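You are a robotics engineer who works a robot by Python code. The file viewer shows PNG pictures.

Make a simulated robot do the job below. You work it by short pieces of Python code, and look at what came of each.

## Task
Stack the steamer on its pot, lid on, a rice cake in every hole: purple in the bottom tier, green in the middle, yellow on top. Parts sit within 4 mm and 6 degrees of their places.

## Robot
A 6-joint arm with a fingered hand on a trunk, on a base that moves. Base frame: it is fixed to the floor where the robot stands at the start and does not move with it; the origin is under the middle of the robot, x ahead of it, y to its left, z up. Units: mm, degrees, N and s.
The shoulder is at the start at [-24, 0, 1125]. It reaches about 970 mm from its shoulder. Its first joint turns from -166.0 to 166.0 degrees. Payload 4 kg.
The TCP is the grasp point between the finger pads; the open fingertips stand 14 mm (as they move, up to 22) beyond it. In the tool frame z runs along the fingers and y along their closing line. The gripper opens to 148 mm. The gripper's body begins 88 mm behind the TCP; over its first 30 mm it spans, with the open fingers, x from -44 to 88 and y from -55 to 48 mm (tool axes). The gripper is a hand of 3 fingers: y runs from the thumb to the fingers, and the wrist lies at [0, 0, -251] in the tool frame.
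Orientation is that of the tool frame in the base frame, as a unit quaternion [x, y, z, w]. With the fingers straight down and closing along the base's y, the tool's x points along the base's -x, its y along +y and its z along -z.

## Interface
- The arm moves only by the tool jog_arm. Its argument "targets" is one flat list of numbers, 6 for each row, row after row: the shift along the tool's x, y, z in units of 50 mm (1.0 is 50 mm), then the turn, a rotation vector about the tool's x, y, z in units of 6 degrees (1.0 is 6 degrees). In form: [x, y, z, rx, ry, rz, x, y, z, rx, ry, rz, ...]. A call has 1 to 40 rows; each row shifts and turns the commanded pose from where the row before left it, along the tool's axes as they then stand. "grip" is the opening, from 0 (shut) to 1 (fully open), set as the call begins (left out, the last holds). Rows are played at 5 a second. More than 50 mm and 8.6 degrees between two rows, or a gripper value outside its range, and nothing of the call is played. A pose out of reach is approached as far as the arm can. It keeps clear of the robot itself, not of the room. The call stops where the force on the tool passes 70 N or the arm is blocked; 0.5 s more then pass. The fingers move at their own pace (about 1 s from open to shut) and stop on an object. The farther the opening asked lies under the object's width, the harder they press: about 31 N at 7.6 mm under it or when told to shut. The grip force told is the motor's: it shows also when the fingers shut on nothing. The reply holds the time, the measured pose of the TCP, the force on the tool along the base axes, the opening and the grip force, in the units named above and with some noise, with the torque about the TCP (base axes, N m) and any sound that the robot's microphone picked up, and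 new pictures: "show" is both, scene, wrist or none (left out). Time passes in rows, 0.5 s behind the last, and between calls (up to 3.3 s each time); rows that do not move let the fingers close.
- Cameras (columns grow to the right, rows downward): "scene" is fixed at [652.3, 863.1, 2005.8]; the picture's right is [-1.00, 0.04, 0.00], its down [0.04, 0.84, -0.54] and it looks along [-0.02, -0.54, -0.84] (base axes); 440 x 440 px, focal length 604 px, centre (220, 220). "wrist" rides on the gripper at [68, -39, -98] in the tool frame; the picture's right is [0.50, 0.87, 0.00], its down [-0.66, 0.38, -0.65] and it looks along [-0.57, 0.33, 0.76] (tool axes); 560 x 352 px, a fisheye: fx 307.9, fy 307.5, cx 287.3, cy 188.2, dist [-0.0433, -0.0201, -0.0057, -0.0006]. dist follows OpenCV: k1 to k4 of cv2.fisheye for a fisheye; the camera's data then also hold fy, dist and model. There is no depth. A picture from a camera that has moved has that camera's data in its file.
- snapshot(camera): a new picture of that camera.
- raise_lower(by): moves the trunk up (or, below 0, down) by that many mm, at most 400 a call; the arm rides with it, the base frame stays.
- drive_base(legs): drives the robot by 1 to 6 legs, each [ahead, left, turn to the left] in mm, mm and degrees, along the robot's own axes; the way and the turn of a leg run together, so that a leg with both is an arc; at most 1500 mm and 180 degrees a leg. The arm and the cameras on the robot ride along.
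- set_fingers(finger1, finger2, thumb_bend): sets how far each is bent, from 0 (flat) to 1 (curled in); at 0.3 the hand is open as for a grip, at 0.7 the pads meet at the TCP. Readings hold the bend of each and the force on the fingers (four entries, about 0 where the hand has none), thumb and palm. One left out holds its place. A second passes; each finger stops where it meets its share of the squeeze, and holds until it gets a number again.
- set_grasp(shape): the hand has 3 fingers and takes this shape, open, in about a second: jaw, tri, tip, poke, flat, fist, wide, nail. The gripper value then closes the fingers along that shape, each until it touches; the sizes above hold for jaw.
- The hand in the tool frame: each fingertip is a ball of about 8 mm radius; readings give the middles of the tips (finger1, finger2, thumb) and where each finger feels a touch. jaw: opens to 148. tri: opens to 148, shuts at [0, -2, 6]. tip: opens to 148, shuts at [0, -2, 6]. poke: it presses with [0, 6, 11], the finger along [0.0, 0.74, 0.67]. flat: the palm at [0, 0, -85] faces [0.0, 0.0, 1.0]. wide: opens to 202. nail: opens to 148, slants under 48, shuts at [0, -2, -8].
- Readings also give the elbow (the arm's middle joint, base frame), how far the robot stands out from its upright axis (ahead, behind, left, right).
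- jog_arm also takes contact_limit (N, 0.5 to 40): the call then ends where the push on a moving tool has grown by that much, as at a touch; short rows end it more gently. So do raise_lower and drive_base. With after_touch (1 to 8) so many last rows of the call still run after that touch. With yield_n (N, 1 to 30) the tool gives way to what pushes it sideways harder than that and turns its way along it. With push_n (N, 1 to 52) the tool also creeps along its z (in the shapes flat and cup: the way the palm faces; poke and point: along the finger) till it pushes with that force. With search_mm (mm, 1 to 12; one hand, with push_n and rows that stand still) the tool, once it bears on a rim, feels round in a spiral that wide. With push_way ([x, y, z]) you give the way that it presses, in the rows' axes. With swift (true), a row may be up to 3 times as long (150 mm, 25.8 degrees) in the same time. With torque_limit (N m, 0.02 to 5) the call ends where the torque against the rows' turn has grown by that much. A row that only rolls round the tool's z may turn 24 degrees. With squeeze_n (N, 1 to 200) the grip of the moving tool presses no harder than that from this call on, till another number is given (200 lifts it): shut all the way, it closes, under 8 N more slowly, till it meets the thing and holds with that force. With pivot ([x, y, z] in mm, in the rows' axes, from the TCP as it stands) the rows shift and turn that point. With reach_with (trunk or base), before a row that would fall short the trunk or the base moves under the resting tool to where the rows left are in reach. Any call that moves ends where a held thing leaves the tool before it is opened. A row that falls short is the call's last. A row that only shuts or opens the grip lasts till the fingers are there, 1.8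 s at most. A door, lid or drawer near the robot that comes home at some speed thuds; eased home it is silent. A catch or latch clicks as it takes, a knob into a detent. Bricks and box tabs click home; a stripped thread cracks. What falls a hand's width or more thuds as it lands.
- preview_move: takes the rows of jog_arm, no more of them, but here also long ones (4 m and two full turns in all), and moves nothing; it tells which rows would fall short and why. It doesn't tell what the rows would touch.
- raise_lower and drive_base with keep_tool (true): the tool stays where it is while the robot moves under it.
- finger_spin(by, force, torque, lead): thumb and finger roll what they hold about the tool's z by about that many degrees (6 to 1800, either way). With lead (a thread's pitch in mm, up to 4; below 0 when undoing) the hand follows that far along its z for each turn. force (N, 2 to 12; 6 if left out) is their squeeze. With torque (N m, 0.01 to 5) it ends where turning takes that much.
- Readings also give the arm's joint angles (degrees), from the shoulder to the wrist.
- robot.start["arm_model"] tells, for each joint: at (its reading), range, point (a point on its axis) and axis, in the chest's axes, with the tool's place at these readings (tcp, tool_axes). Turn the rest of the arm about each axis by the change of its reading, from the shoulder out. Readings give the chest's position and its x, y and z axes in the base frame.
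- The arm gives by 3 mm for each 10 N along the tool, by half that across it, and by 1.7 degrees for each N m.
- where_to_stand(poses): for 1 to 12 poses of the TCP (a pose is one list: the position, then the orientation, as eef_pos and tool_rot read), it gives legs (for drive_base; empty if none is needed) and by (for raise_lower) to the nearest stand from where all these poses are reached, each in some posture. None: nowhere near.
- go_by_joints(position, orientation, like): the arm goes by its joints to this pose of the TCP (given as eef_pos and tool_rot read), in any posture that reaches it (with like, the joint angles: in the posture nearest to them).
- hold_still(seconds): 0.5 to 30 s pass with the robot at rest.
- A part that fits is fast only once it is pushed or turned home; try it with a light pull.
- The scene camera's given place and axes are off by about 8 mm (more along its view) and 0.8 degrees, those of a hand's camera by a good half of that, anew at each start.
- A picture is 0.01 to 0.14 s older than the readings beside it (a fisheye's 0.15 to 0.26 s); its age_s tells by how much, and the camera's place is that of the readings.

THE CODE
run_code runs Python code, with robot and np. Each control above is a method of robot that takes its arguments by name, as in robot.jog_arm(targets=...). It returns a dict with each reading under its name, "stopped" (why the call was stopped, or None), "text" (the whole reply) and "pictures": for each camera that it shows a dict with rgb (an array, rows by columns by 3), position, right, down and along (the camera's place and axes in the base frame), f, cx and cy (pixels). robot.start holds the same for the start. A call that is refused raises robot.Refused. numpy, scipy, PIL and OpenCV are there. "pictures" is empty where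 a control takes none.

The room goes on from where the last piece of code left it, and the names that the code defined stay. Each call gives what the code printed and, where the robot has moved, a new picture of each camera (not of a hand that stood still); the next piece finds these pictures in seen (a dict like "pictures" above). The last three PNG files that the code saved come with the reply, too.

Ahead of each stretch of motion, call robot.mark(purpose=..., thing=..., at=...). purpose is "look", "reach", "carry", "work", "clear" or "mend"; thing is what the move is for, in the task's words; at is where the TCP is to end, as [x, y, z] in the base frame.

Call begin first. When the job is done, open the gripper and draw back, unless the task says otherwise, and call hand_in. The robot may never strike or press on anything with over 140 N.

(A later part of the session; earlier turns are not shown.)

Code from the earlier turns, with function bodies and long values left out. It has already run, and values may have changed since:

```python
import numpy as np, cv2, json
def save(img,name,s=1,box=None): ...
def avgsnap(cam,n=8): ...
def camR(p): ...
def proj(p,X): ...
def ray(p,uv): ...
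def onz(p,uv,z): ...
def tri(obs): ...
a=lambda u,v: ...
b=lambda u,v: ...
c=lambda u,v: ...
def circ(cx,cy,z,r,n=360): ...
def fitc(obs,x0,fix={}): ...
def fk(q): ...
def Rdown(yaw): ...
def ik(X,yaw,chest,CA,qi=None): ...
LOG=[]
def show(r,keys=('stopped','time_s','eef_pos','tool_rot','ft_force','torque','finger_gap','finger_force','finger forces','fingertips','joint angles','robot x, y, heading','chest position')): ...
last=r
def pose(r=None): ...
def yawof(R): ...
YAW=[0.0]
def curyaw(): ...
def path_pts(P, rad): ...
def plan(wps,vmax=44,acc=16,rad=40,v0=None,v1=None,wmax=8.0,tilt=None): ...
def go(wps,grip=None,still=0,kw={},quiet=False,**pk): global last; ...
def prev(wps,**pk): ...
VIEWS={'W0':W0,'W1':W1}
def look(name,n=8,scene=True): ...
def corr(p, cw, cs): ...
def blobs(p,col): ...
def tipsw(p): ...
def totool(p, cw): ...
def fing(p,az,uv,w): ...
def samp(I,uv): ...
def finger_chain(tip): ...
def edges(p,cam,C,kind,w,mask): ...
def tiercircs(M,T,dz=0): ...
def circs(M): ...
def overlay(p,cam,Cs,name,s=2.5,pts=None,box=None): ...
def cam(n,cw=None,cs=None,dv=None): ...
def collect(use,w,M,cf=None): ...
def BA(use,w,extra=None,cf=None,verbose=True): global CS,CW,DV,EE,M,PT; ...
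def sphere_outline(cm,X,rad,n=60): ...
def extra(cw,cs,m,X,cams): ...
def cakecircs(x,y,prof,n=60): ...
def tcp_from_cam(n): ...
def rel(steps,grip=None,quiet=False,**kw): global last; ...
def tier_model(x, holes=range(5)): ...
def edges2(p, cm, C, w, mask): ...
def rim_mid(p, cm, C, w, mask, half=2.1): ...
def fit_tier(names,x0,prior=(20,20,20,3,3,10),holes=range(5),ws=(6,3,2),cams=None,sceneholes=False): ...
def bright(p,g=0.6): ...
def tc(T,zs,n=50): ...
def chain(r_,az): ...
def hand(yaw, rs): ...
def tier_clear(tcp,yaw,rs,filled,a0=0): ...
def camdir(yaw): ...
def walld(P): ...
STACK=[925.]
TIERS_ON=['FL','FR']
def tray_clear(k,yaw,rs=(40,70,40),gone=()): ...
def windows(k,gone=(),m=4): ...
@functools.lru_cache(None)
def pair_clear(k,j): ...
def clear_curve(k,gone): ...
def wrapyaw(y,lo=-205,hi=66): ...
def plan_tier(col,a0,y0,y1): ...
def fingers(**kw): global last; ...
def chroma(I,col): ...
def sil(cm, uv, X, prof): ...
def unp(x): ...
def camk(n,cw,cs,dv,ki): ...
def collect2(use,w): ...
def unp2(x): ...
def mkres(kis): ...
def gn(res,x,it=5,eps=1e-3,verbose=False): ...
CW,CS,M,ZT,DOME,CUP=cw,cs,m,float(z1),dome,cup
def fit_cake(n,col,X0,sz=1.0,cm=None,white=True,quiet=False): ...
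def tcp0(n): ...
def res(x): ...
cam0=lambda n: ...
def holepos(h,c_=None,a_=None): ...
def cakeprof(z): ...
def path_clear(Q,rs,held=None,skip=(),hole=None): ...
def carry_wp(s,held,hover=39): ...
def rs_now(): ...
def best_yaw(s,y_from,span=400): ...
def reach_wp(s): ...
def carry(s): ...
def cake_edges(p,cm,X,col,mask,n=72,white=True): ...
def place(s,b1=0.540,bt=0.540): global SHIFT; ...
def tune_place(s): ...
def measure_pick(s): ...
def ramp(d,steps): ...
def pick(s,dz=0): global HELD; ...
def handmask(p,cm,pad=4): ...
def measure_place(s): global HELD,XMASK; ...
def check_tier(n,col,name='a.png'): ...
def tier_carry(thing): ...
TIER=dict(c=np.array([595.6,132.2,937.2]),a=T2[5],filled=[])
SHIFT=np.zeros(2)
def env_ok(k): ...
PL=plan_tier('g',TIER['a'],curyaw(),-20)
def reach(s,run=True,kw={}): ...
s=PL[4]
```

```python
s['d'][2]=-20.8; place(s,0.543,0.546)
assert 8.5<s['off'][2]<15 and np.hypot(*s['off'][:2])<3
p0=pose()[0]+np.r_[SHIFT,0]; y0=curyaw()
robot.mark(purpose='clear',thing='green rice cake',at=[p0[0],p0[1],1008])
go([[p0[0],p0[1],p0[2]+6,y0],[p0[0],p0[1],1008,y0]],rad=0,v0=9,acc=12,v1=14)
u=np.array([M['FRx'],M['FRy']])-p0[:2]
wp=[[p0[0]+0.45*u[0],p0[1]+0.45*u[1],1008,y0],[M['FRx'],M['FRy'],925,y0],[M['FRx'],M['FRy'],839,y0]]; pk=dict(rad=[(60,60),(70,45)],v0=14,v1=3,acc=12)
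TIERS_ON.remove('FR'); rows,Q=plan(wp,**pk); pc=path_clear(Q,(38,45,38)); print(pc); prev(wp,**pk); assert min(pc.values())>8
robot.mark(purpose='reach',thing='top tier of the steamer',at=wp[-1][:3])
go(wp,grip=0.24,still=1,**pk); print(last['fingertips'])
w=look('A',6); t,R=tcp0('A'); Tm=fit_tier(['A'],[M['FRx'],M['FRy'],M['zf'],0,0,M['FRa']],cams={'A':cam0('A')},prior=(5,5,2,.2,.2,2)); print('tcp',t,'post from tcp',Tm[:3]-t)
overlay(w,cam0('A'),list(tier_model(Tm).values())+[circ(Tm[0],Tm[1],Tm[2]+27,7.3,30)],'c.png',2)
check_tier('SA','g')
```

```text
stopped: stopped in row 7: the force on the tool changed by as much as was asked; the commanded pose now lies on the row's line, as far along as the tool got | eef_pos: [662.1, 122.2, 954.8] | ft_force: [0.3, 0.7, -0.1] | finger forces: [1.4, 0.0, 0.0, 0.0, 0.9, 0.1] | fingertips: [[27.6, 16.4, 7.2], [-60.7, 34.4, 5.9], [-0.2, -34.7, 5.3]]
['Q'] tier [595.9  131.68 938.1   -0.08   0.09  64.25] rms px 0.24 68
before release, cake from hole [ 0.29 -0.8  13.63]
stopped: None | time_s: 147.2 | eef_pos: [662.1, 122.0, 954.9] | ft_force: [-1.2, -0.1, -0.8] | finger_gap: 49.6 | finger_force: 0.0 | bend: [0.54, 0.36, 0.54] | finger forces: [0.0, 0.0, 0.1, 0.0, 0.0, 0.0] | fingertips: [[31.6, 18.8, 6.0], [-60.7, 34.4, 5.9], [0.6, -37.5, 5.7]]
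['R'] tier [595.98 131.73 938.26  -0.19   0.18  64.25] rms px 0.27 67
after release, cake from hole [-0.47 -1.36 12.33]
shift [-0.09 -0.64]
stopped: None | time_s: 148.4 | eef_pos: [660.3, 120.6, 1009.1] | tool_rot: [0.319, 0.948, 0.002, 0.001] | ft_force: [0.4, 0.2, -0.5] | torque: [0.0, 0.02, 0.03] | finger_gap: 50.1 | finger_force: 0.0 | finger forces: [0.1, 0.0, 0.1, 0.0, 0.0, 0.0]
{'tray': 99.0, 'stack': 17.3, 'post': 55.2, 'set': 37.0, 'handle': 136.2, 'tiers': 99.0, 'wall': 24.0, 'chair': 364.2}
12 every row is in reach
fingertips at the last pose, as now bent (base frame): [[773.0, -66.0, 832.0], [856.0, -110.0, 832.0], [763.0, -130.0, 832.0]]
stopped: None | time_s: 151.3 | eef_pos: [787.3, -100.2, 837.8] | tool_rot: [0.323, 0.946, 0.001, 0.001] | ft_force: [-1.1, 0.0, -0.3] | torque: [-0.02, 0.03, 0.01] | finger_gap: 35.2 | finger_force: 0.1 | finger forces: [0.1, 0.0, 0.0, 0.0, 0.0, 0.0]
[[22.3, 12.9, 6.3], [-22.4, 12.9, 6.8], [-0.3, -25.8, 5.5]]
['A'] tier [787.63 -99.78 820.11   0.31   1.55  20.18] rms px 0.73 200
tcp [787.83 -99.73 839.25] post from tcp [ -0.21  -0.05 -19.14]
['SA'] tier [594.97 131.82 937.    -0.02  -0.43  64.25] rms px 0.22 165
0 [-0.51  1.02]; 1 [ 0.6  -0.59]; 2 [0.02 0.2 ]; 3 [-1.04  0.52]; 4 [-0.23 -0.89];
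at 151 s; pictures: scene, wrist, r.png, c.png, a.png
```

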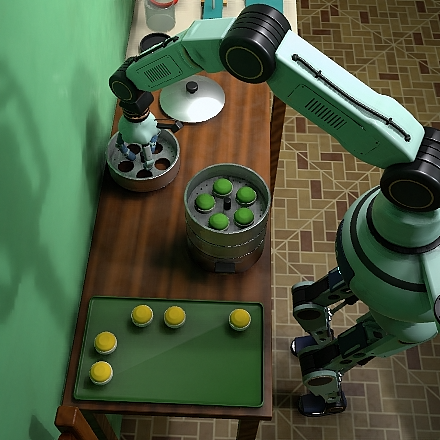

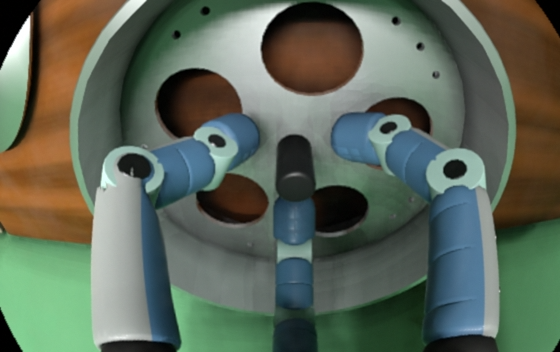

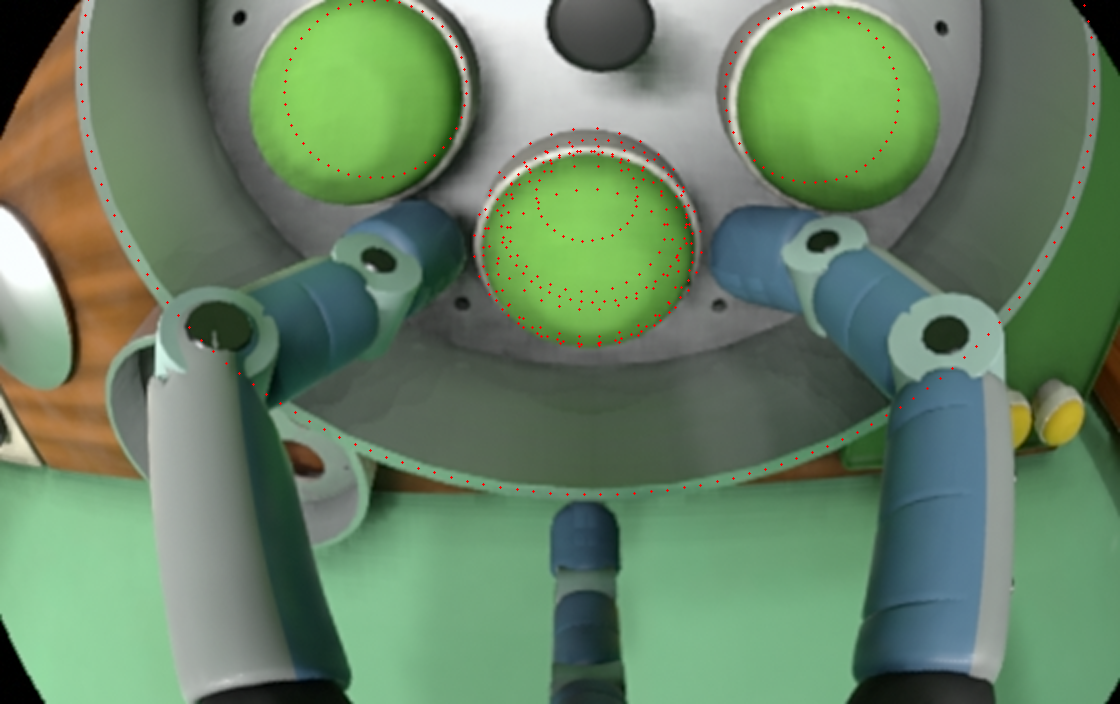

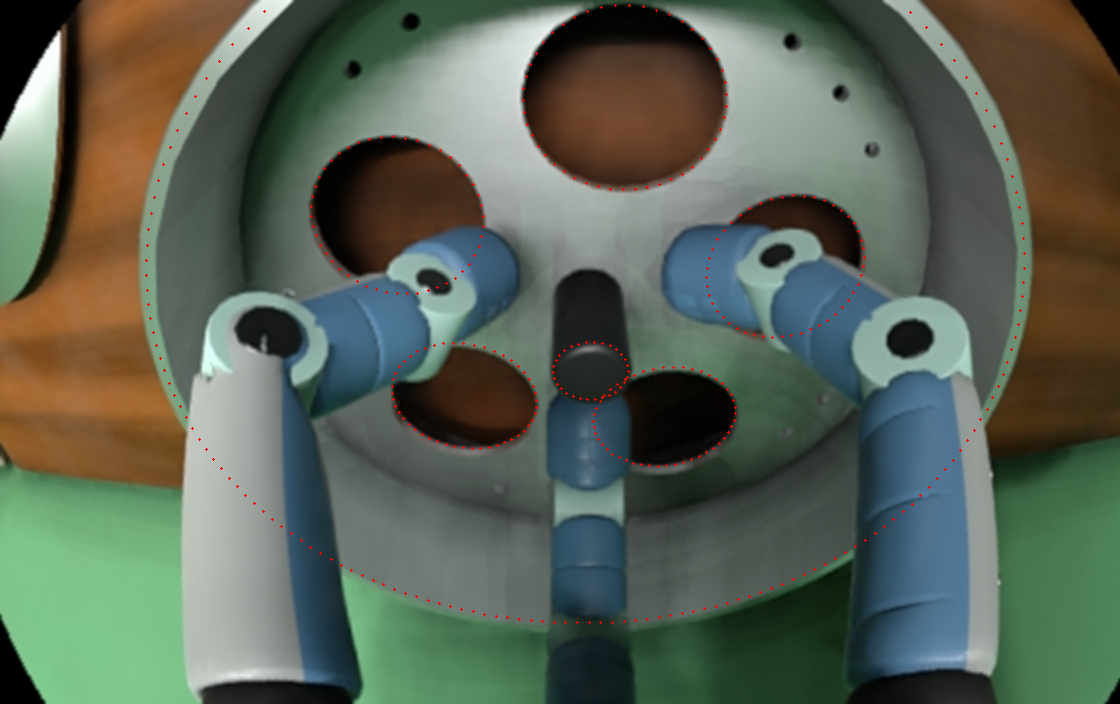

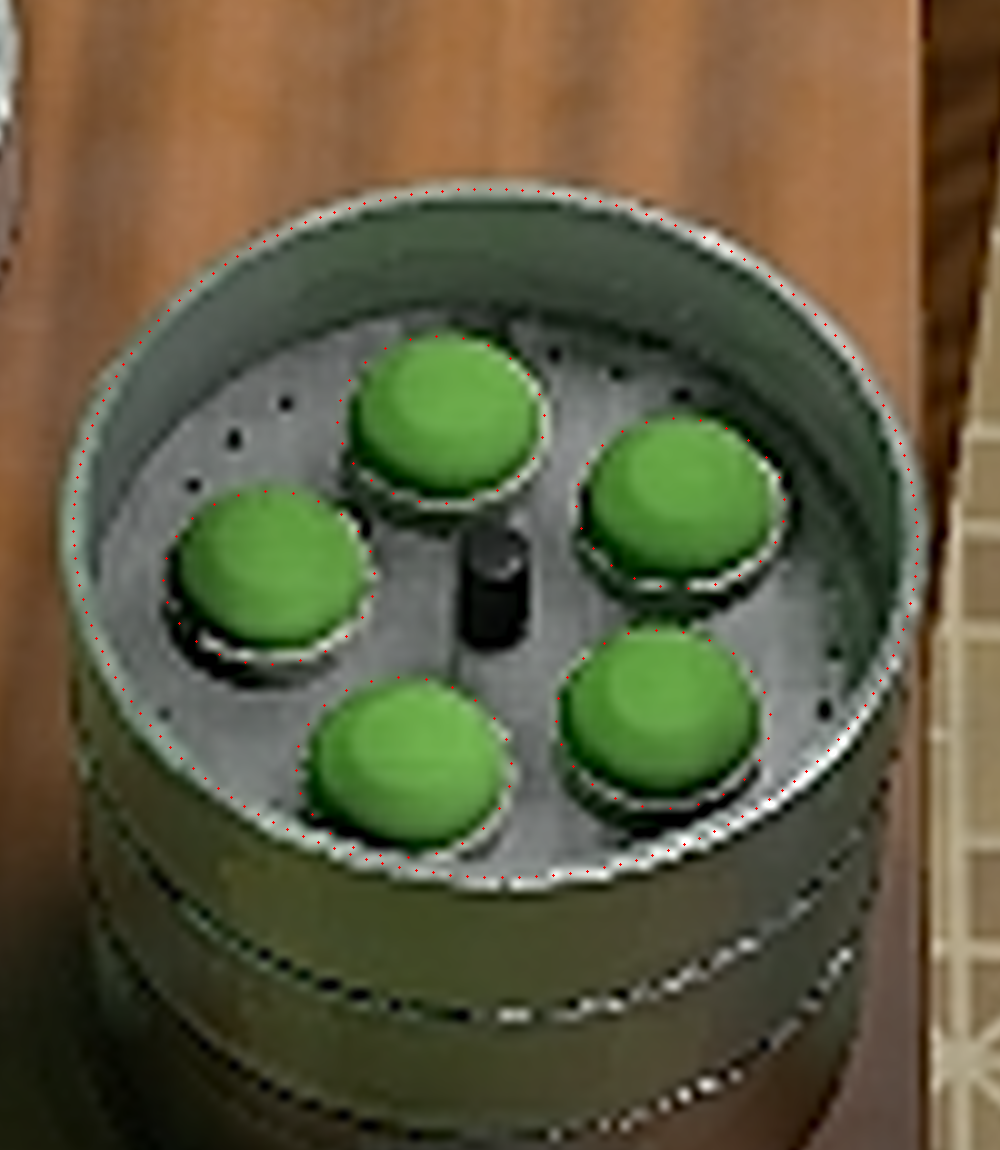

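```python
robot.mark(purpose='reach',thing='top tier of the steamer',at=[787.3,-100.2,839.5])
rel([[0,0,1.5]]+[[0,0,0]]*5,grip=0,squeeze_n=20)
assert min(last['finger forces'][i] for i in (0,1,4))>4
TIER['c']=np.array([595.0,131.4,937.5]); STACK[0]=TIER['c'][2]+39.5
p0=pose()[0]; y0=curyaw(); c_=TIER['c']; zt=STACK[0]+41+28
wp=[[p0[0]-14,p0[1],zt,y0],[c_[0],c_[1],zt,y0],[c_[0],c_[1],STACK[0]+41+9,y0]]; pk=dict(rad=[(110,90),(40,16)],vmax=36,acc=10,v0=6,v1=3)
rows,Q=plan(wp,**pk); print(np.c_[np.hypot(Q[:,0]-c_[0],Q[:,1]-c_[1])-178,Q[:,2]-41-STACK[0]].round(0).T)
prev(wp,**pk); robot.mark(purpose='carry',thing='top tier of the steamer',at=[float(v) for v in wp[-1][:3]])
go(wp,still=1,**pk); print('aim',np.array(wp[-1]),last['fingertips'])
w=look('C',6); t,R=tcp0('C'); Th=fit_tier(['C'],np.r_[t+[0,0,-19],0,0,Tm[5]],cams={'C':cam0('C')},prior=(5,5,3,2,2,2)); print('tcp',t)
Ts=fit_tier(['SC'],Th,prior=(20,20,.05,2,2,1))
overlay(w,cam0('C'),list(tier_model(Th).values()),'c.png',2); overlay(bright(VIEWS['SC'],.8),cam('SC'),[tier_model(Ts)['rim'],circ(594.97,131.82,976.4,M['rr'],80)],'a.png',10,box=(178,130,278,255))
```

```text
stopped: None | time_s: 153.0 | eef_pos: [786.4, -100.2, 839.1] | tool_rot: [0.323, 0.946, 0.001, 0.001] | ft_force: [0.4, -0.5, 0.0] | torque: [0.03, 0.0, 0.04] | finger_gap: 11.4 | finger_force: 19.9 | finger forces: [18.6, 17.7, 0.0, 0.0, 18.7, 0.0] | fingertips: [[11.2, 7.4, 6.2], [-9.5, 6.2, 5.5], [0.1, -13.2, 5.8]]
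[[ 122.  122.  120.  119.  116.  108.   90.   60.   25.  -11.  -46.  -82. -117. -150. -171. -178. -178.]
 [-173. -157. -132.  -96.  -61.  -27.    4.   22.   28.   28.   28.   28.   28.   28.   22.   12.    9.]]
17 every row is in reach
fingertips at the last pose, as now bent (base frame): [[591.0, 145.0, 1022.0], [608.0, 131.0, 1023.0], [589.0, 122.0, 1023.0]]
stopped: None | time_s: 156.8 | eef_pos: [596.0, 133.0, 1029.6] | tool_rot: [0.322, 0.947, 0.001, -0.002] | ft_force: [-0.1, -0.2, -2.3] | torque: [-0.02, 0.02, 0.0] | finger_gap: 11.5 | finger_force: 20.2 | finger forces: [18.7, 16.9, 0.0, 0.0, 19.9, 0.0]
aim [ 595.   131.4 1027.   -37.7] [[11.2, 7.4, 6.2], [-9.9, 4.8, 5.5], [0.1, -13.2, 5.8]]
['C'] tier [ 596.28  133.2  1007.88    0.19    1.     18.89] rms px 0.59 185
tcp [ 596.31  132.54 1028.36]
['SC'] tier [ 595.53  133.75 1007.88    0.19   -1.61   18.89] rms px 0.27 107
at 157 s; pictures: scene, wrist, c.png, a.png
```

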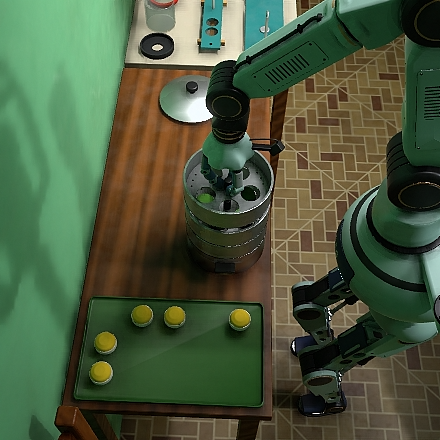

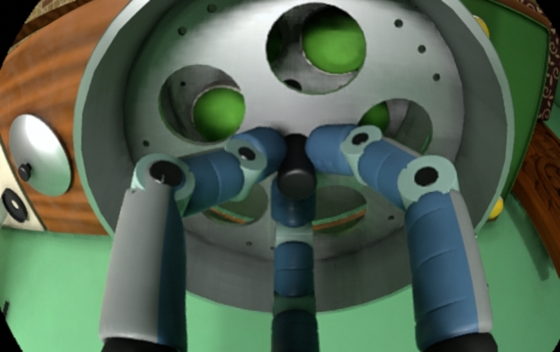

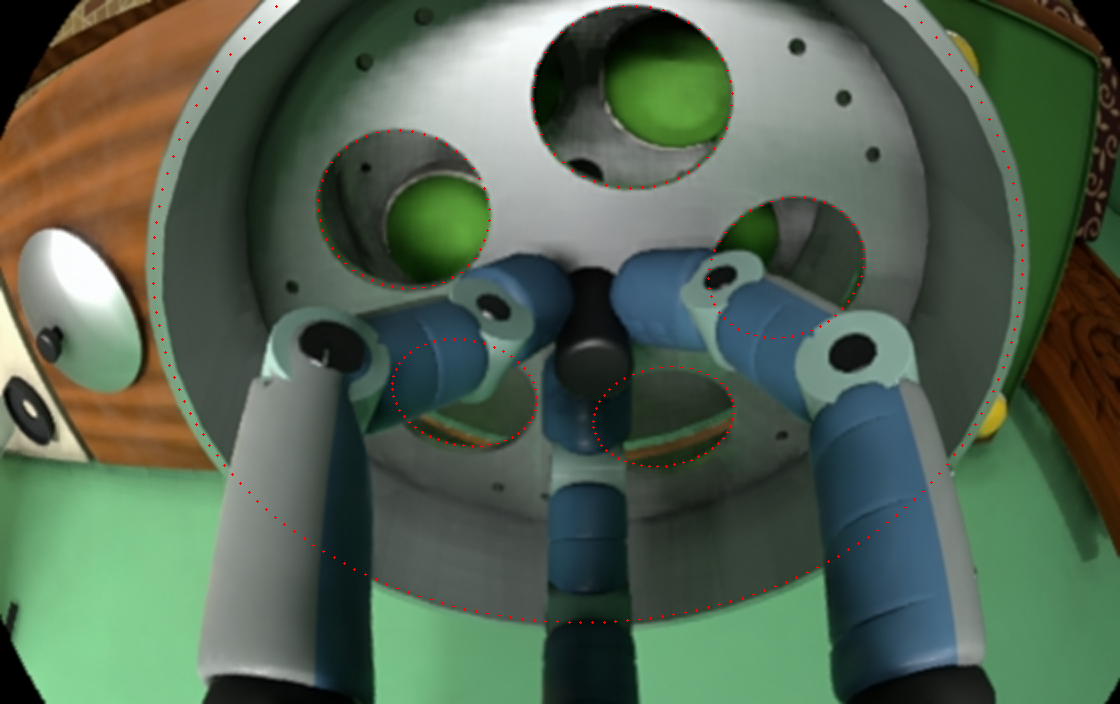

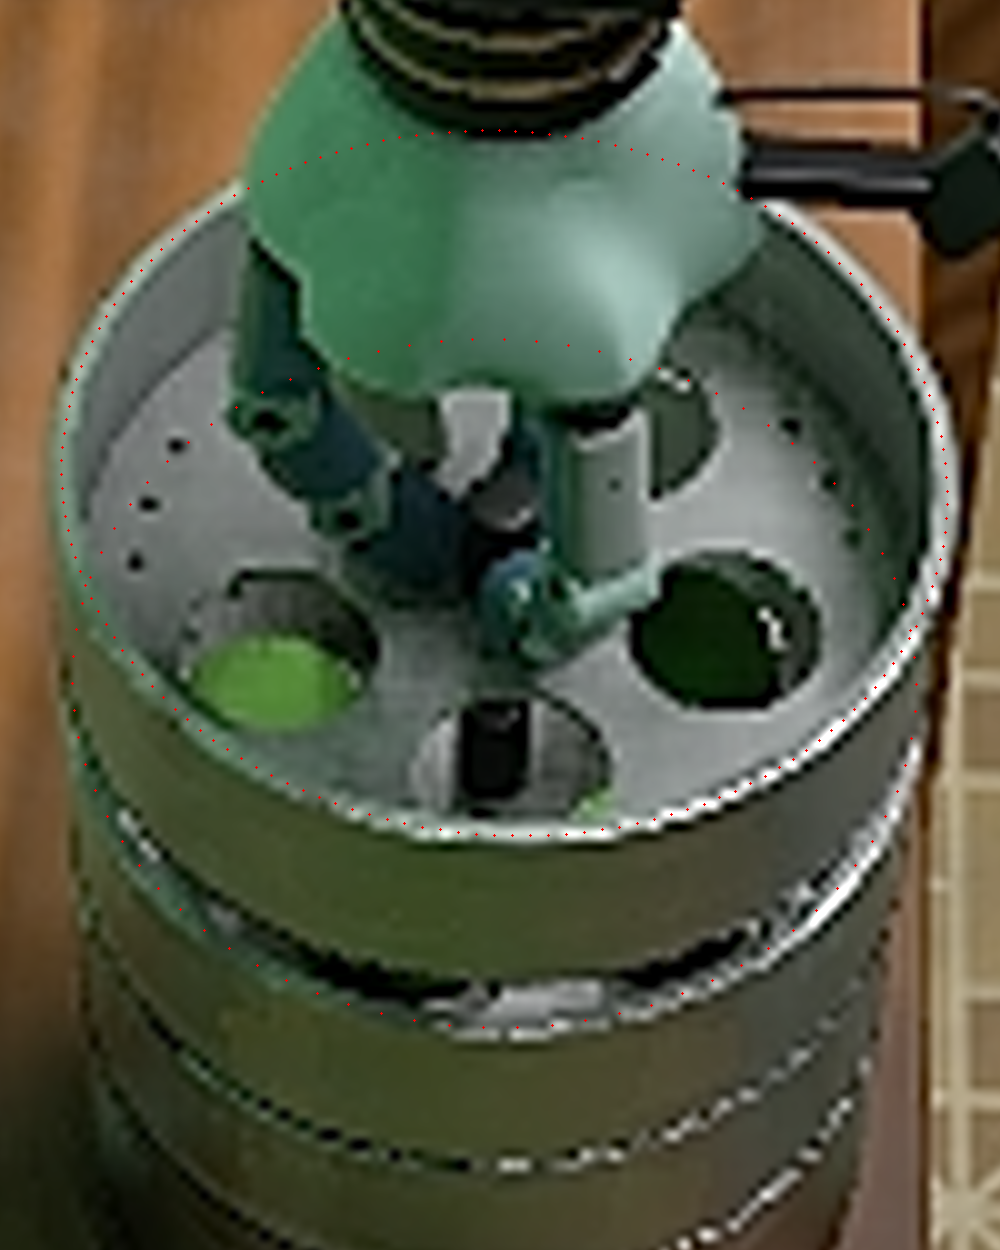

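```python
robot.mark(purpose='carry',thing='top tier of the steamer',at=[595,131.3,1010])
rel([[-1.0,-1.6,-3.5],[0,0,-4.5],[0,0,-3.5]]+[[0,0,-2]]*2+[[0,0,-1.6]]*8,contact_limit=9); print(last.get('sound'))
w=look('D',6); t,R=tcp0('D'); Th=fit_tier(['D'],np.r_[t+[0,0,-20],0,0,Th[5]],cams={'D':cam0('D')},prior=(5,5,3,2,2,2)); print('tcp',t)
Ts=fit_tier(['SD'],Th,prior=(20,20,.05,2,2,1))
overlay(bright(VIEWS['SD'],.7),cam('SD'),[],'a.png',10,box=(178,140,278,275))
```

```text
stopped: stopped in row 11: the force on the tool changed by as much as was asked; the commanded pose now lies on the row's line, as far along as the tool got | time_s: 159.6 | eef_pos: [595.9, 129.5, 1009.0] | tool_rot: [0.322, 0.947, 0.0, -0.003] | ft_force: [0.9, -0.9, -1.5] | torque: [0.02, 0.02, -0.02] | finger_gap: 12.2 | finger_force: 20.5 | finger forces: [18.6, 17.2, 0.0, 0.1, 20.5, 0.1] | fingertips: [[11.4, 6.1, 5.6], [-9.9, 4.8, 5.5], [0.1, -13.2, 5.8]]
None
['D'] tier [595.93 130.75 989.74   0.45   1.22  18.41] rms px 0.72 185
tcp [ 596.23  130.41 1010.01]
['SD'] tier [595.02 132.   989.73   0.27  -0.91  18.41] rms px 0.21 106
at 160 s; pictures: scene, wrist, a.png
```

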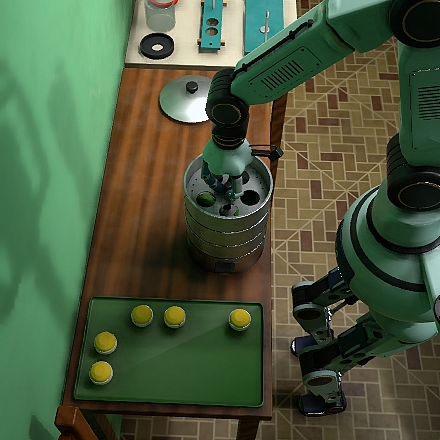

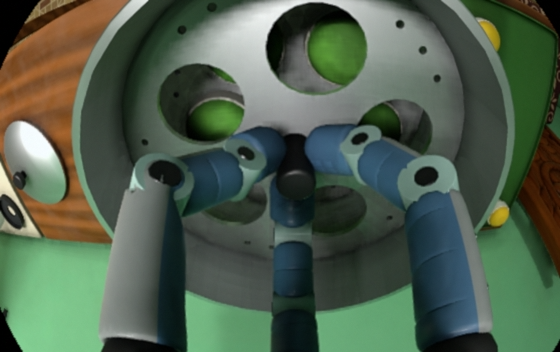

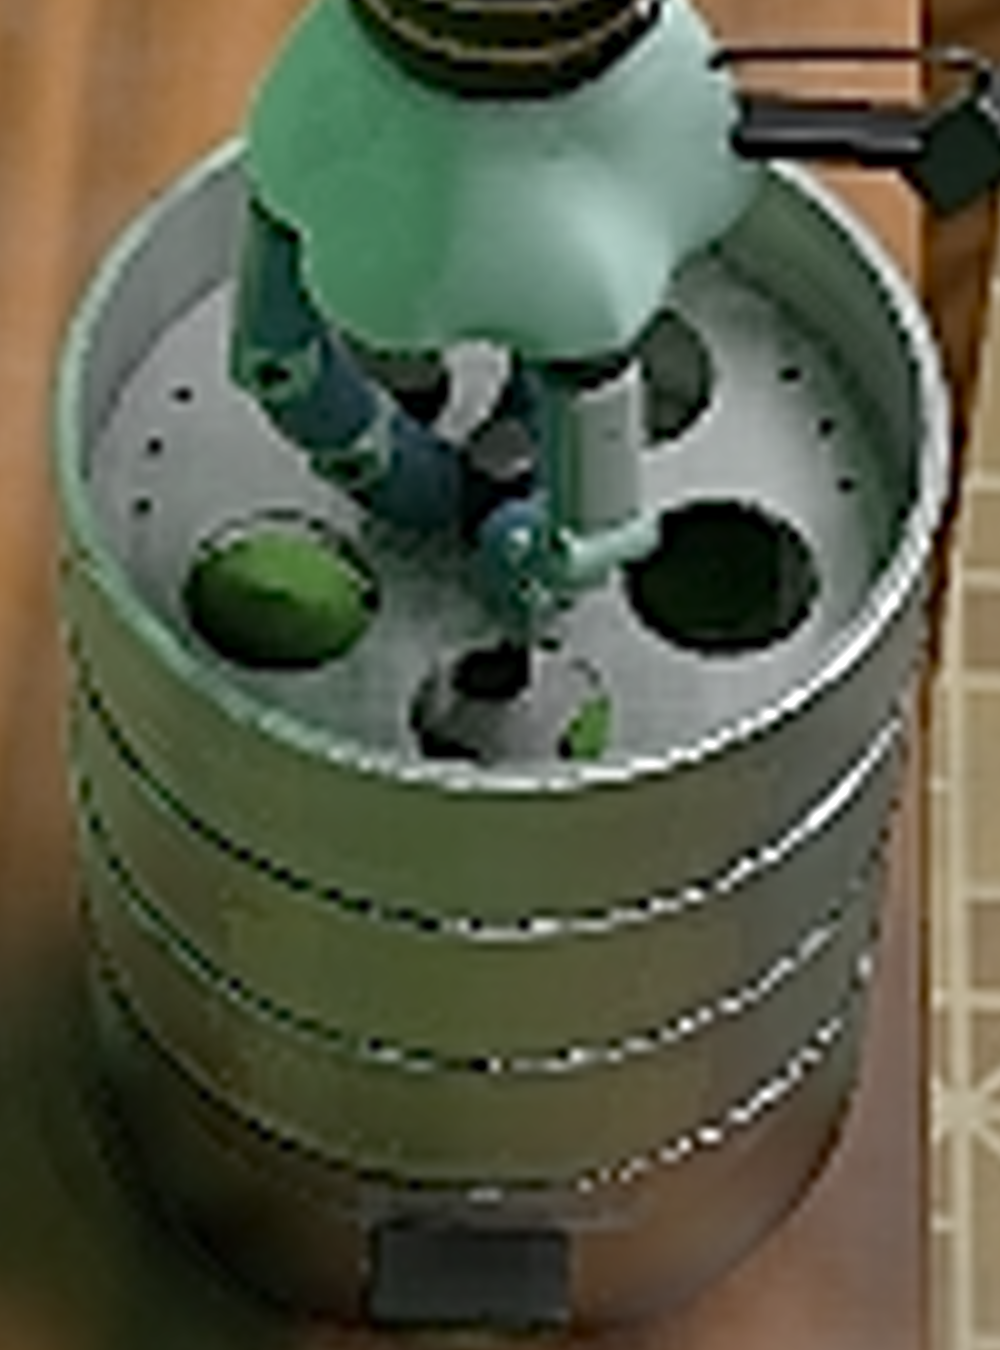

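```python
TIER=dict(c=np.array([595.2,131.0,988.9]),a=18.2,filled=[]); STACK[0]=TIER['c'][2]+39.5; SHIFT=np.zeros(2)
PL=plan_tier('y',TIER['a'],curyaw(),-60)
reach(PL[0],run=False)
```

```text
{'k': (0, 0), 'yaw': -47, 'h': 2, 'pyaw': -47.8, 'inside': True, 'clear': 22.5}
{'k': (0, 2), 'yaw': -11, 'h': 3, 'pyaw': 24.2, 'inside': True, 'clear': 7.8}
{'k': (2, 4), 'yaw': 58, 'h': 1, 'pyaw': 60.2, 'inside': False, 'clear': 30.0}
{'k': (1, 4), 'yaw': 58, 'h': 0, 'pyaw': -11.8, 'inside': False, 'clear': 30.0}
{'k': (0, 3), 'yaw': -83, 'h': 4, 'pyaw': -83.8, 'inside': False, 'clear': 30.0}
{'k': (0, 0), 'yaw': -47, 'h': 2, 'pyaw': -47.8, 'inside': True, 'clear': 22.5} 14 {'tray': 26.9, 'stack': 5.0, 'post': -4.0, 'set': 99.0, 'handle': 51.9, 'tiers': 99.0, 'wall': 225.3, 'chair': 179.0}
every row is in reach
at 160 s; pictures: scene, wrist
```

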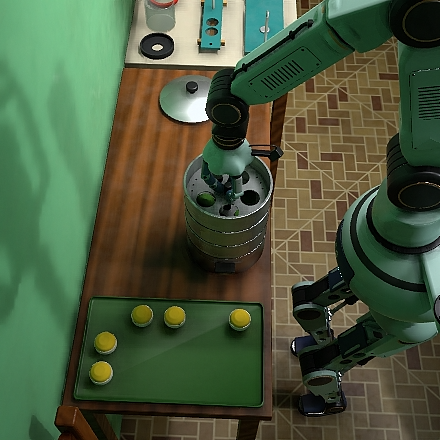

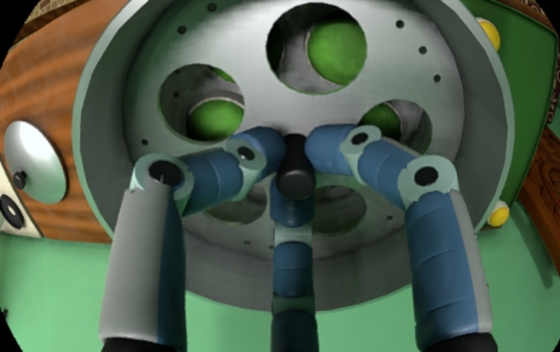

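```python
s=PL[0]; tune_place(s)
wp,pk=reach_wp(s); rows,Q=plan(wp,**pk); rows=np.vstack([np.zeros((1,6)),rows]); print(path_clear(Q,(38,38,38),skip=[s['k']]))
robot.mark(purpose='clear',thing='top tier of the steamer',at=[float(v) for v in Q[3,:3]])
robot.mark(purpose='reach',thing='yellow rice cake',at=[float(v) for v in wp[-1][:3]])
last=robot.jog_arm(targets=[float(x) for x in rows.ravel()],grip=0.415,squeeze_n=6); YAW[0]=s['yaw']; LOG.append(last); show(last)
fingers(finger1=0.538,finger2=0.365,thumb_bend=0.538)
measure_pick(s)
look('V',8); Ts=fit_tier(['SV'],np.r_[TIER['c'],0,0,TIER['a']],prior=(20,20,.05,2,2,1))
```

```text
place yaw -47.8 -> -47.8 {'wall': 4.4, 'post': 23.7, 'cakes': 99.0}
{'tray': 51.3, 'stack': 22.1, 'post': 21.0, 'set': 99.0, 'handle': 49.0, 'tiers': 99.0, 'wall': 236.0, 'chair': 179.0}
stopped: None | time_s: 163.8 | eef_pos: [595.8, 333.1, 854.6] | tool_rot: [0.402, 0.916, 0.0, -0.001] | ft_force: [0.1, 0.5, -0.6] | torque: [-0.01, -0.02, 0.0] | finger_gap: 62.0 | finger_force: 0.1 | finger forces: [0.1, 0.0, 0.1, 0.0, 0.1, 0.0] | fingertips: [[33.3, 18.9, 5.8], [-32.6, 18.7, 5.8], [-0.2, -39.1, 5.8]] | joint angles: [-22.6, 25.5, 0.0, 129.3, -9.3, 18.5, -11.3] | robot x, y, heading: [271.5, 188.8, 0.1] | chest position: [219.0, 187.8, 1128.6]
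stopped: None | time_s: 165.0 | eef_pos: [596.0, 333.1, 854.7] | ft_force: [0.1, 0.2, 0.5] | finger_gap: 52.8 | finger_force: 0.1 | bend: [0.53, 0.44, 0.53] | finger forces: [0.1, 0.0, 0.0, 0.0, 0.0, 0.0] | fingertips: [[33.3, 18.9, 5.8], [-47.6, 26.5, 6.5], [-0.2, -40.4, 6.1]]
cake [577.48 337.99 830.24] 90 41 med 0.29
tcp [596.03 333.01 852.73] step [ -0.23  -0.11 -16.99] cake vs map [ 1.86 -0.41]
['SV'] tier [594.26 130.43 988.9   -0.09   0.03  18.2 ] rms px 0.19 70
at 165 s; pictures: scene, wrist, h.png
```

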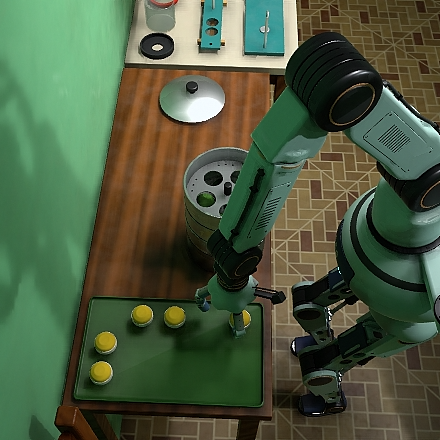

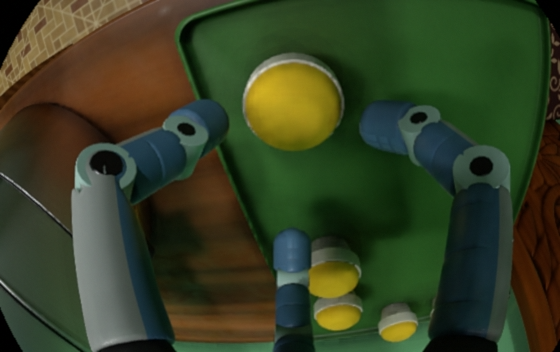

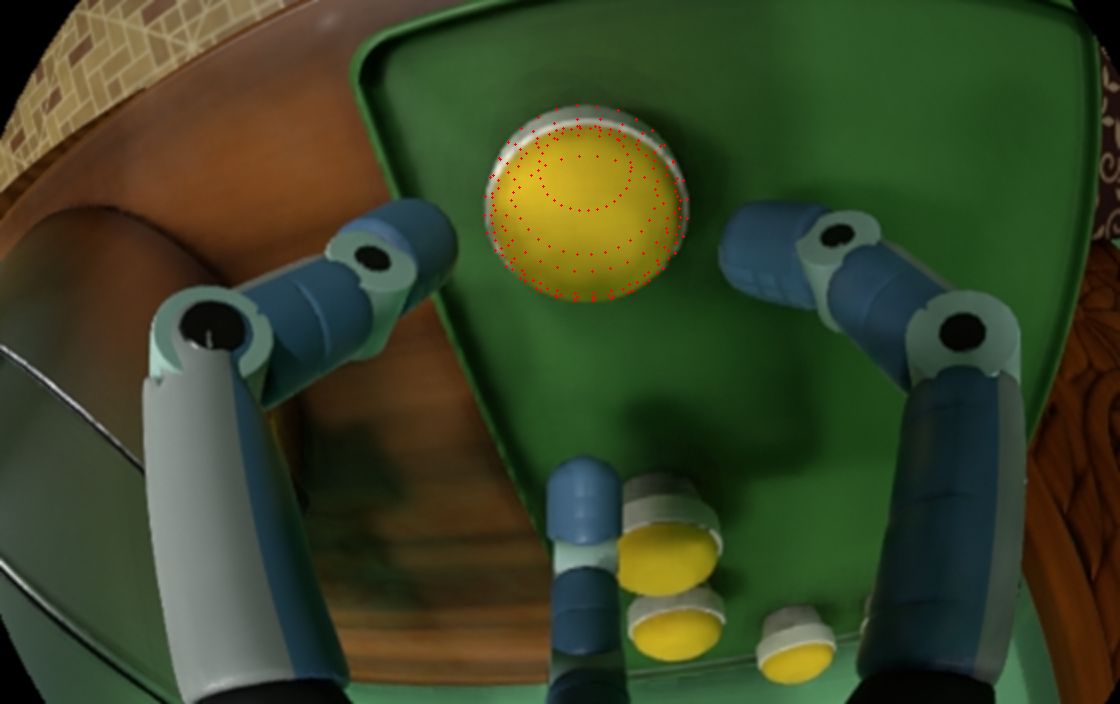

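```python
TIER['c']=np.array([594.8,130.7,988.9])
pick(s,dz=0.5); carry(s)
```

```text
stopped: None | eef_pos: [593.8, 333.7, 837.2] | ft_force: [-0.1, 0.1, 0.2] | finger forces: [0.0, 0.0, 0.0, 0.0, 0.0, 0.0]
stopped: None | time_s: 167.6 | eef_pos: [593.7, 333.8, 837.4] | ft_force: [-0.5, -0.6, 0.8] | finger_gap: 41.8 | finger_force: 0.9 | bend: [0.56, 0.36, 0.57] | finger forces: [1.4, 0.0, 0.1, 0.0, 1.5, 0.0] | fingertips: [[27.8, 17.1, 6.6], [-61.1, 35.2, 5.8], [0.0, -32.2, 6.2]] | touch: [[25.1, 11.3, 7.2], None, [4.1, -27.6, 6.7]]
cake [578.28 337.02 830.93] 68 0 med 0.27
held [15.37 -8.81  6.1 ]
14 {'tray': 22.2, 'stack': 12.8, 'post': 18.5, 'set': 99.0, 'handle': 49.0, 'tiers': 99.0, 'wall': 246.0, 'chair': 179.3}
stopped: None | time_s: 171.0 | eef_pos: [567.5, 139.5, 1025.1] | tool_rot: [0.406, 0.914, 0.0, 0.001] | ft_force: [-0.2, -0.3, -0.6] | torque: [-0.01, -0.02, -0.03] | finger_gap: 41.3 | finger_force: 2.0 | finger forces: [1.9, 0.0, 0.0, 0.0, 1.9, 0.1]
aim [ 566.76  139.64 1025.9   -47.8 ] [9.5, -4.9, 0.0, 133.4, 1.8, 44.0, -52.8] [[27.8, 18.0, 7.4], [-61.1, 35.2, 5.8], [-0.4, -30.8, 6.5]]
cake [ 551.85  145.16 1020.3 ] 67 0 med 0.64
['P'] tier [596.5  129.37 991.33  -0.08  -0.09  17.64] rms px 0.51 172
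tcp [ 567.85  138.94 1026.41] held [15.34 -7.75  6.06] hole [551.75 144.22 991.33] step [ -0.1   -0.93 -16.47]
{'wall': 6.2, 'post': 23.0, 'cakes': 99.0} {'wall': 3.7, 'post': 22.6, 'cakes': 99.0}
at 171 s; pictures: scene, wrist, g.png, p.png
```

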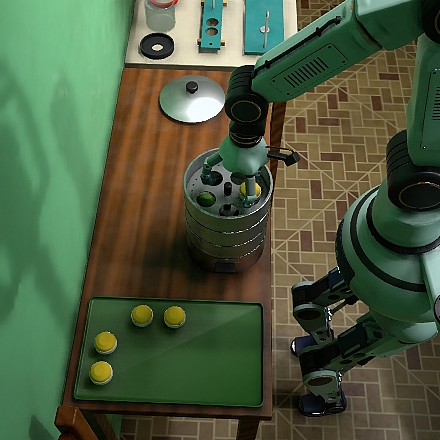

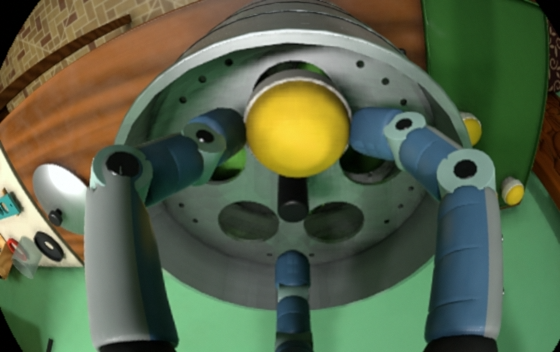

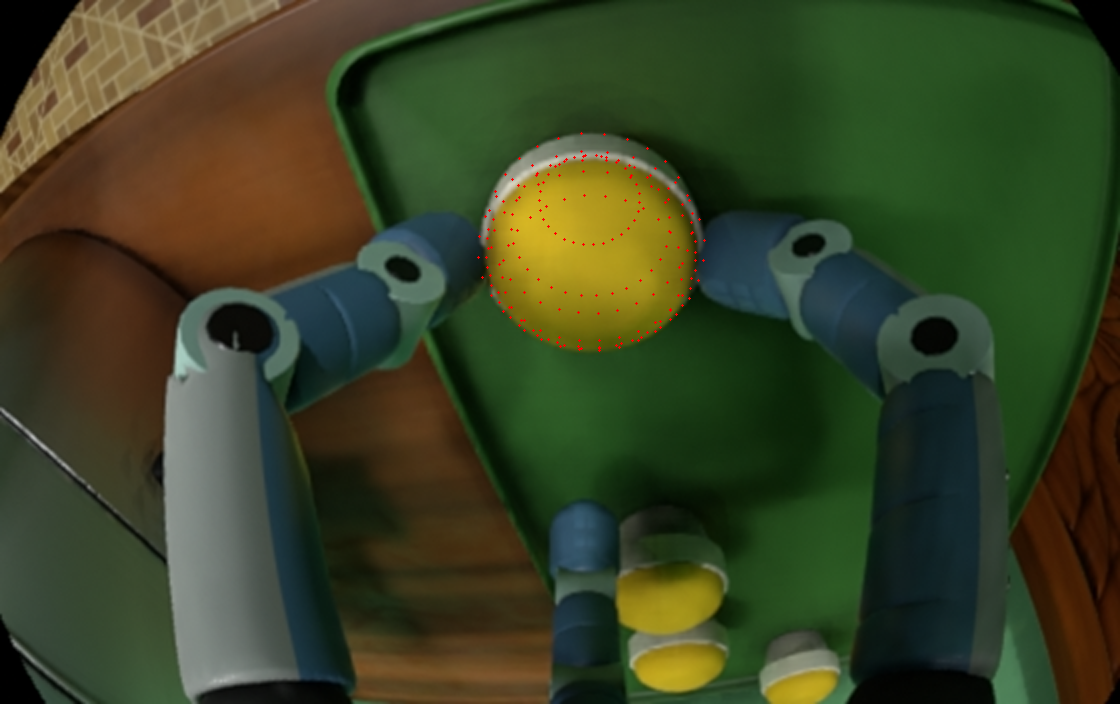

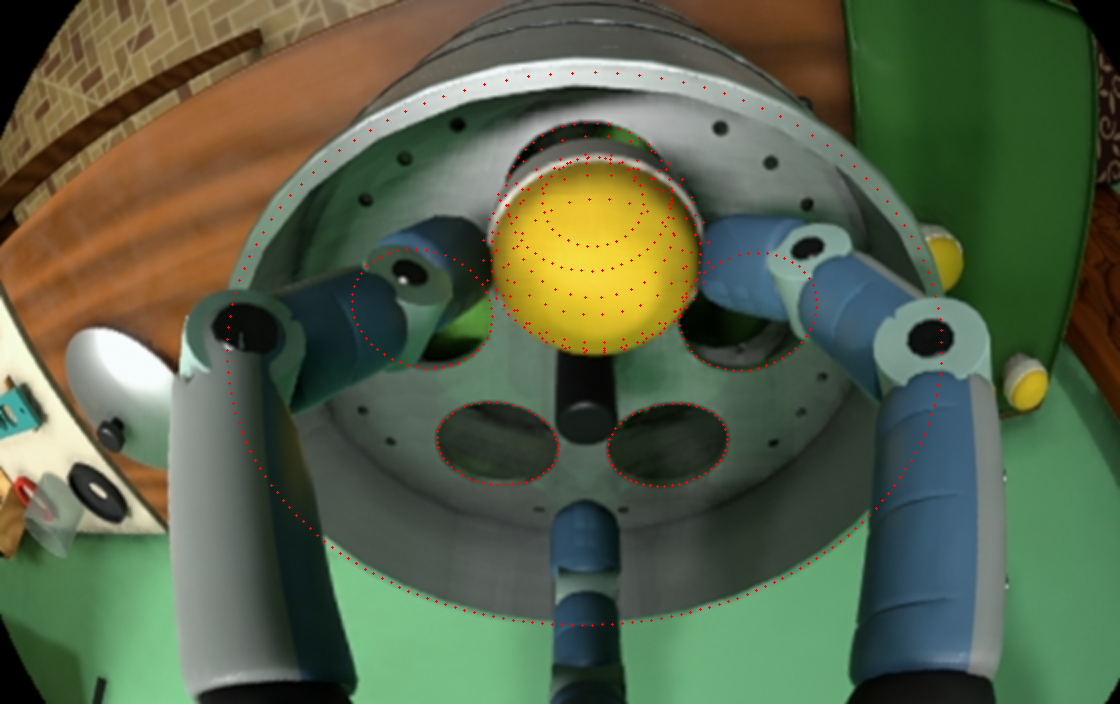

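```python
s['d'][2]=-18.5; place(s)
assert 8.5<s['off'][2]<15 and np.hypot(*s['off'][:2])<3
TIER['c']=np.array([595.5,130.2,989.8]); TIER['a']=17.8; STACK[0]=TIER['c'][2]+39.5
s=PL[1]; tune_place(s); best_yaw(s,curyaw()); d=reach(s); pick(s,dz=0.3); carry(s)
```

```text
stopped: stopped in row 7: the force on the tool changed by as much as was asked; the commanded pose now lies on the row's line, as far along as the tool got | eef_pos: [565.7, 137.8, 1008.3] | ft_force: [-0.2, 0.1, 1.5] | finger forces: [2.3, 0.1, 0.0, 0.0, 2.3, 0.1] | fingertips: [[27.4, 17.4, 6.6], [-61.1, 35.2, 5.8], [-0.4, -30.8, 6.5]]
['Q'] tier [597.86 130.67 989.45  -0.12  -0.28  18.08] rms px 0.45 158
before release, cake from hole [-0.27 -0.56 12.22]
stopped: None | time_s: 174.2 | eef_pos: [565.7, 137.8, 1008.1] | ft_force: [0.1, 0.1, 0.3] | finger_gap: 48.4 | finger_force: 0.1 | bend: [0.54, 0.36, 0.55] | finger forces: [0.4, 0.0, 0.0, 0.0, 0.0, 0.0] | fingertips: [[32.0, 20.1, 5.8], [-61.1, 35.2, 5.8], [0.0, -34.9, 5.9]]
['R'] tier [597.87 130.72 989.46  -0.08  -0.33  18.06] rms px 0.39 159
after release, cake from hole [-0.57 -0.64 12.14]
shift [-0.26 -0.8 ]
place yaw 24.2 -> 24.2 {'wall': 4.2, 'post': 23.7, 'cakes': 5.1}
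{'k': (0, 2), 'yaw': -11, 'h': 3, 'pyaw': 24.2, 'inside': True, 'clear': 7.8, 'pyaw0': 24.2} 15 {'tray': 14.1, 'stack': 3.2, 'post': 21.9, 'set': 0.3, 'handle': 92.6, 'tiers': 99.0, 'wall': 115.1, 'chair': 153.2}
every row is in reach
stopped: None | time_s: 177.5 | eef_pos: [730.2, 334.4, 853.1] | tool_rot: [0.096, 0.995, -0.002, 0.0] | ft_force: [-0.1, -0.4, 0.2] | torque: [0.0, -0.01, 0.01] | finger_gap: 49.8 | finger_force: 0.0 | finger forces: [0.0, 0.0, 0.0, 0.0, 0.0, 0.1]
aim [729.62 332.75 853.42 -11.  ] [-16.9, 35.9, 0.0, 103.8, -4.2, 33.2, -58.8] [[31.4, 18.9, 5.8], [-61.1, 35.2, 5.8], [0.3, -36.8, 6.5]]
cake [713.57 326.78 827.6 ] 90 43 med 0.19
tcp [731.46 333.93 853.03] step [  0.11  -1.07 -19.93] cake vs map [1.92 0.22]
stopped: None | eef_pos: [731.8, 332.2, 834.8] | ft_force: [-0.1, 0.6, 0.2] | finger forces: [0.0, 0.0, 0.0, 0.0, 0.0, 0.1]
stopped: None | time_s: 179.9 | eef_pos: [731.7, 332.3, 835.2] | ft_force: [0.1, 0.8, 1.8] | finger_gap: 42.0 | finger_force: 1.7 | bend: [0.56, 0.36, 0.58] | finger forces: [1.8, 0.0, 0.0, 0.1, 1.8, 0.0] | fingertips: [[29.2, 17.1, 6.1], [-61.1, 35.2, 5.8], [-0.1, -31.9, 5.3]] | touch: [[25.4, 11.7, 8.4], None, [2.8, -27.0, 7.4]]
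cake [713.37 326.25 832.56] 68 0 med 0.31
held [16.2  -8.7   2.72]
15 {'tray': 8.7, 'stack': 12.7, 'post': 17.8, 'set': 12.7, 'handle': 79.0, 'tiers': 99.0, 'wall': 112.7, 'chair': 153.7}
stopped: None | time_s: 183.3 | eef_pos: [578.0, 105.0, 1025.4] | tool_rot: [-0.212, 0.977, 0.0, 0.001] | ft_force: [1.6, -0.3, -1.3] | torque: [0.02, -0.01, -0.02] | finger_gap: 41.4 | finger_force: 2.5 | finger forces: [2.0, 0.0, 0.0, 0.0, 2.0, 0.0]
aim [ 578.87  106.73 1026.8    24.2 ] [15.1, -2.4, 0.0, 130.5, 2.9, 44.5, -131.5] [[29.4, 17.1, 7.9], [-61.1, 35.2, 5.8], [0.1, -31.1, 5.9]]
cake [ 566.24   92.2  1021.06] 69 0 med 0.51
['P'] tier [594.87 132.49 987.84  -0.12  -0.09  18.36] rms px 0.52 188
tcp [ 577.77  106.5  1023.89] held [16.42 -8.26  2.78] hole [567.4   94.18 987.84] step [  1.16   1.97 -20.72]
{'wall': 5.6, 'post': 23.8, 'cakes': 4.9} {'wall': 3.3, 'post': 23.4, 'cakes': 5.4}
at 183 s; pictures: scene, wrist, h.png, g.png, p.png
```

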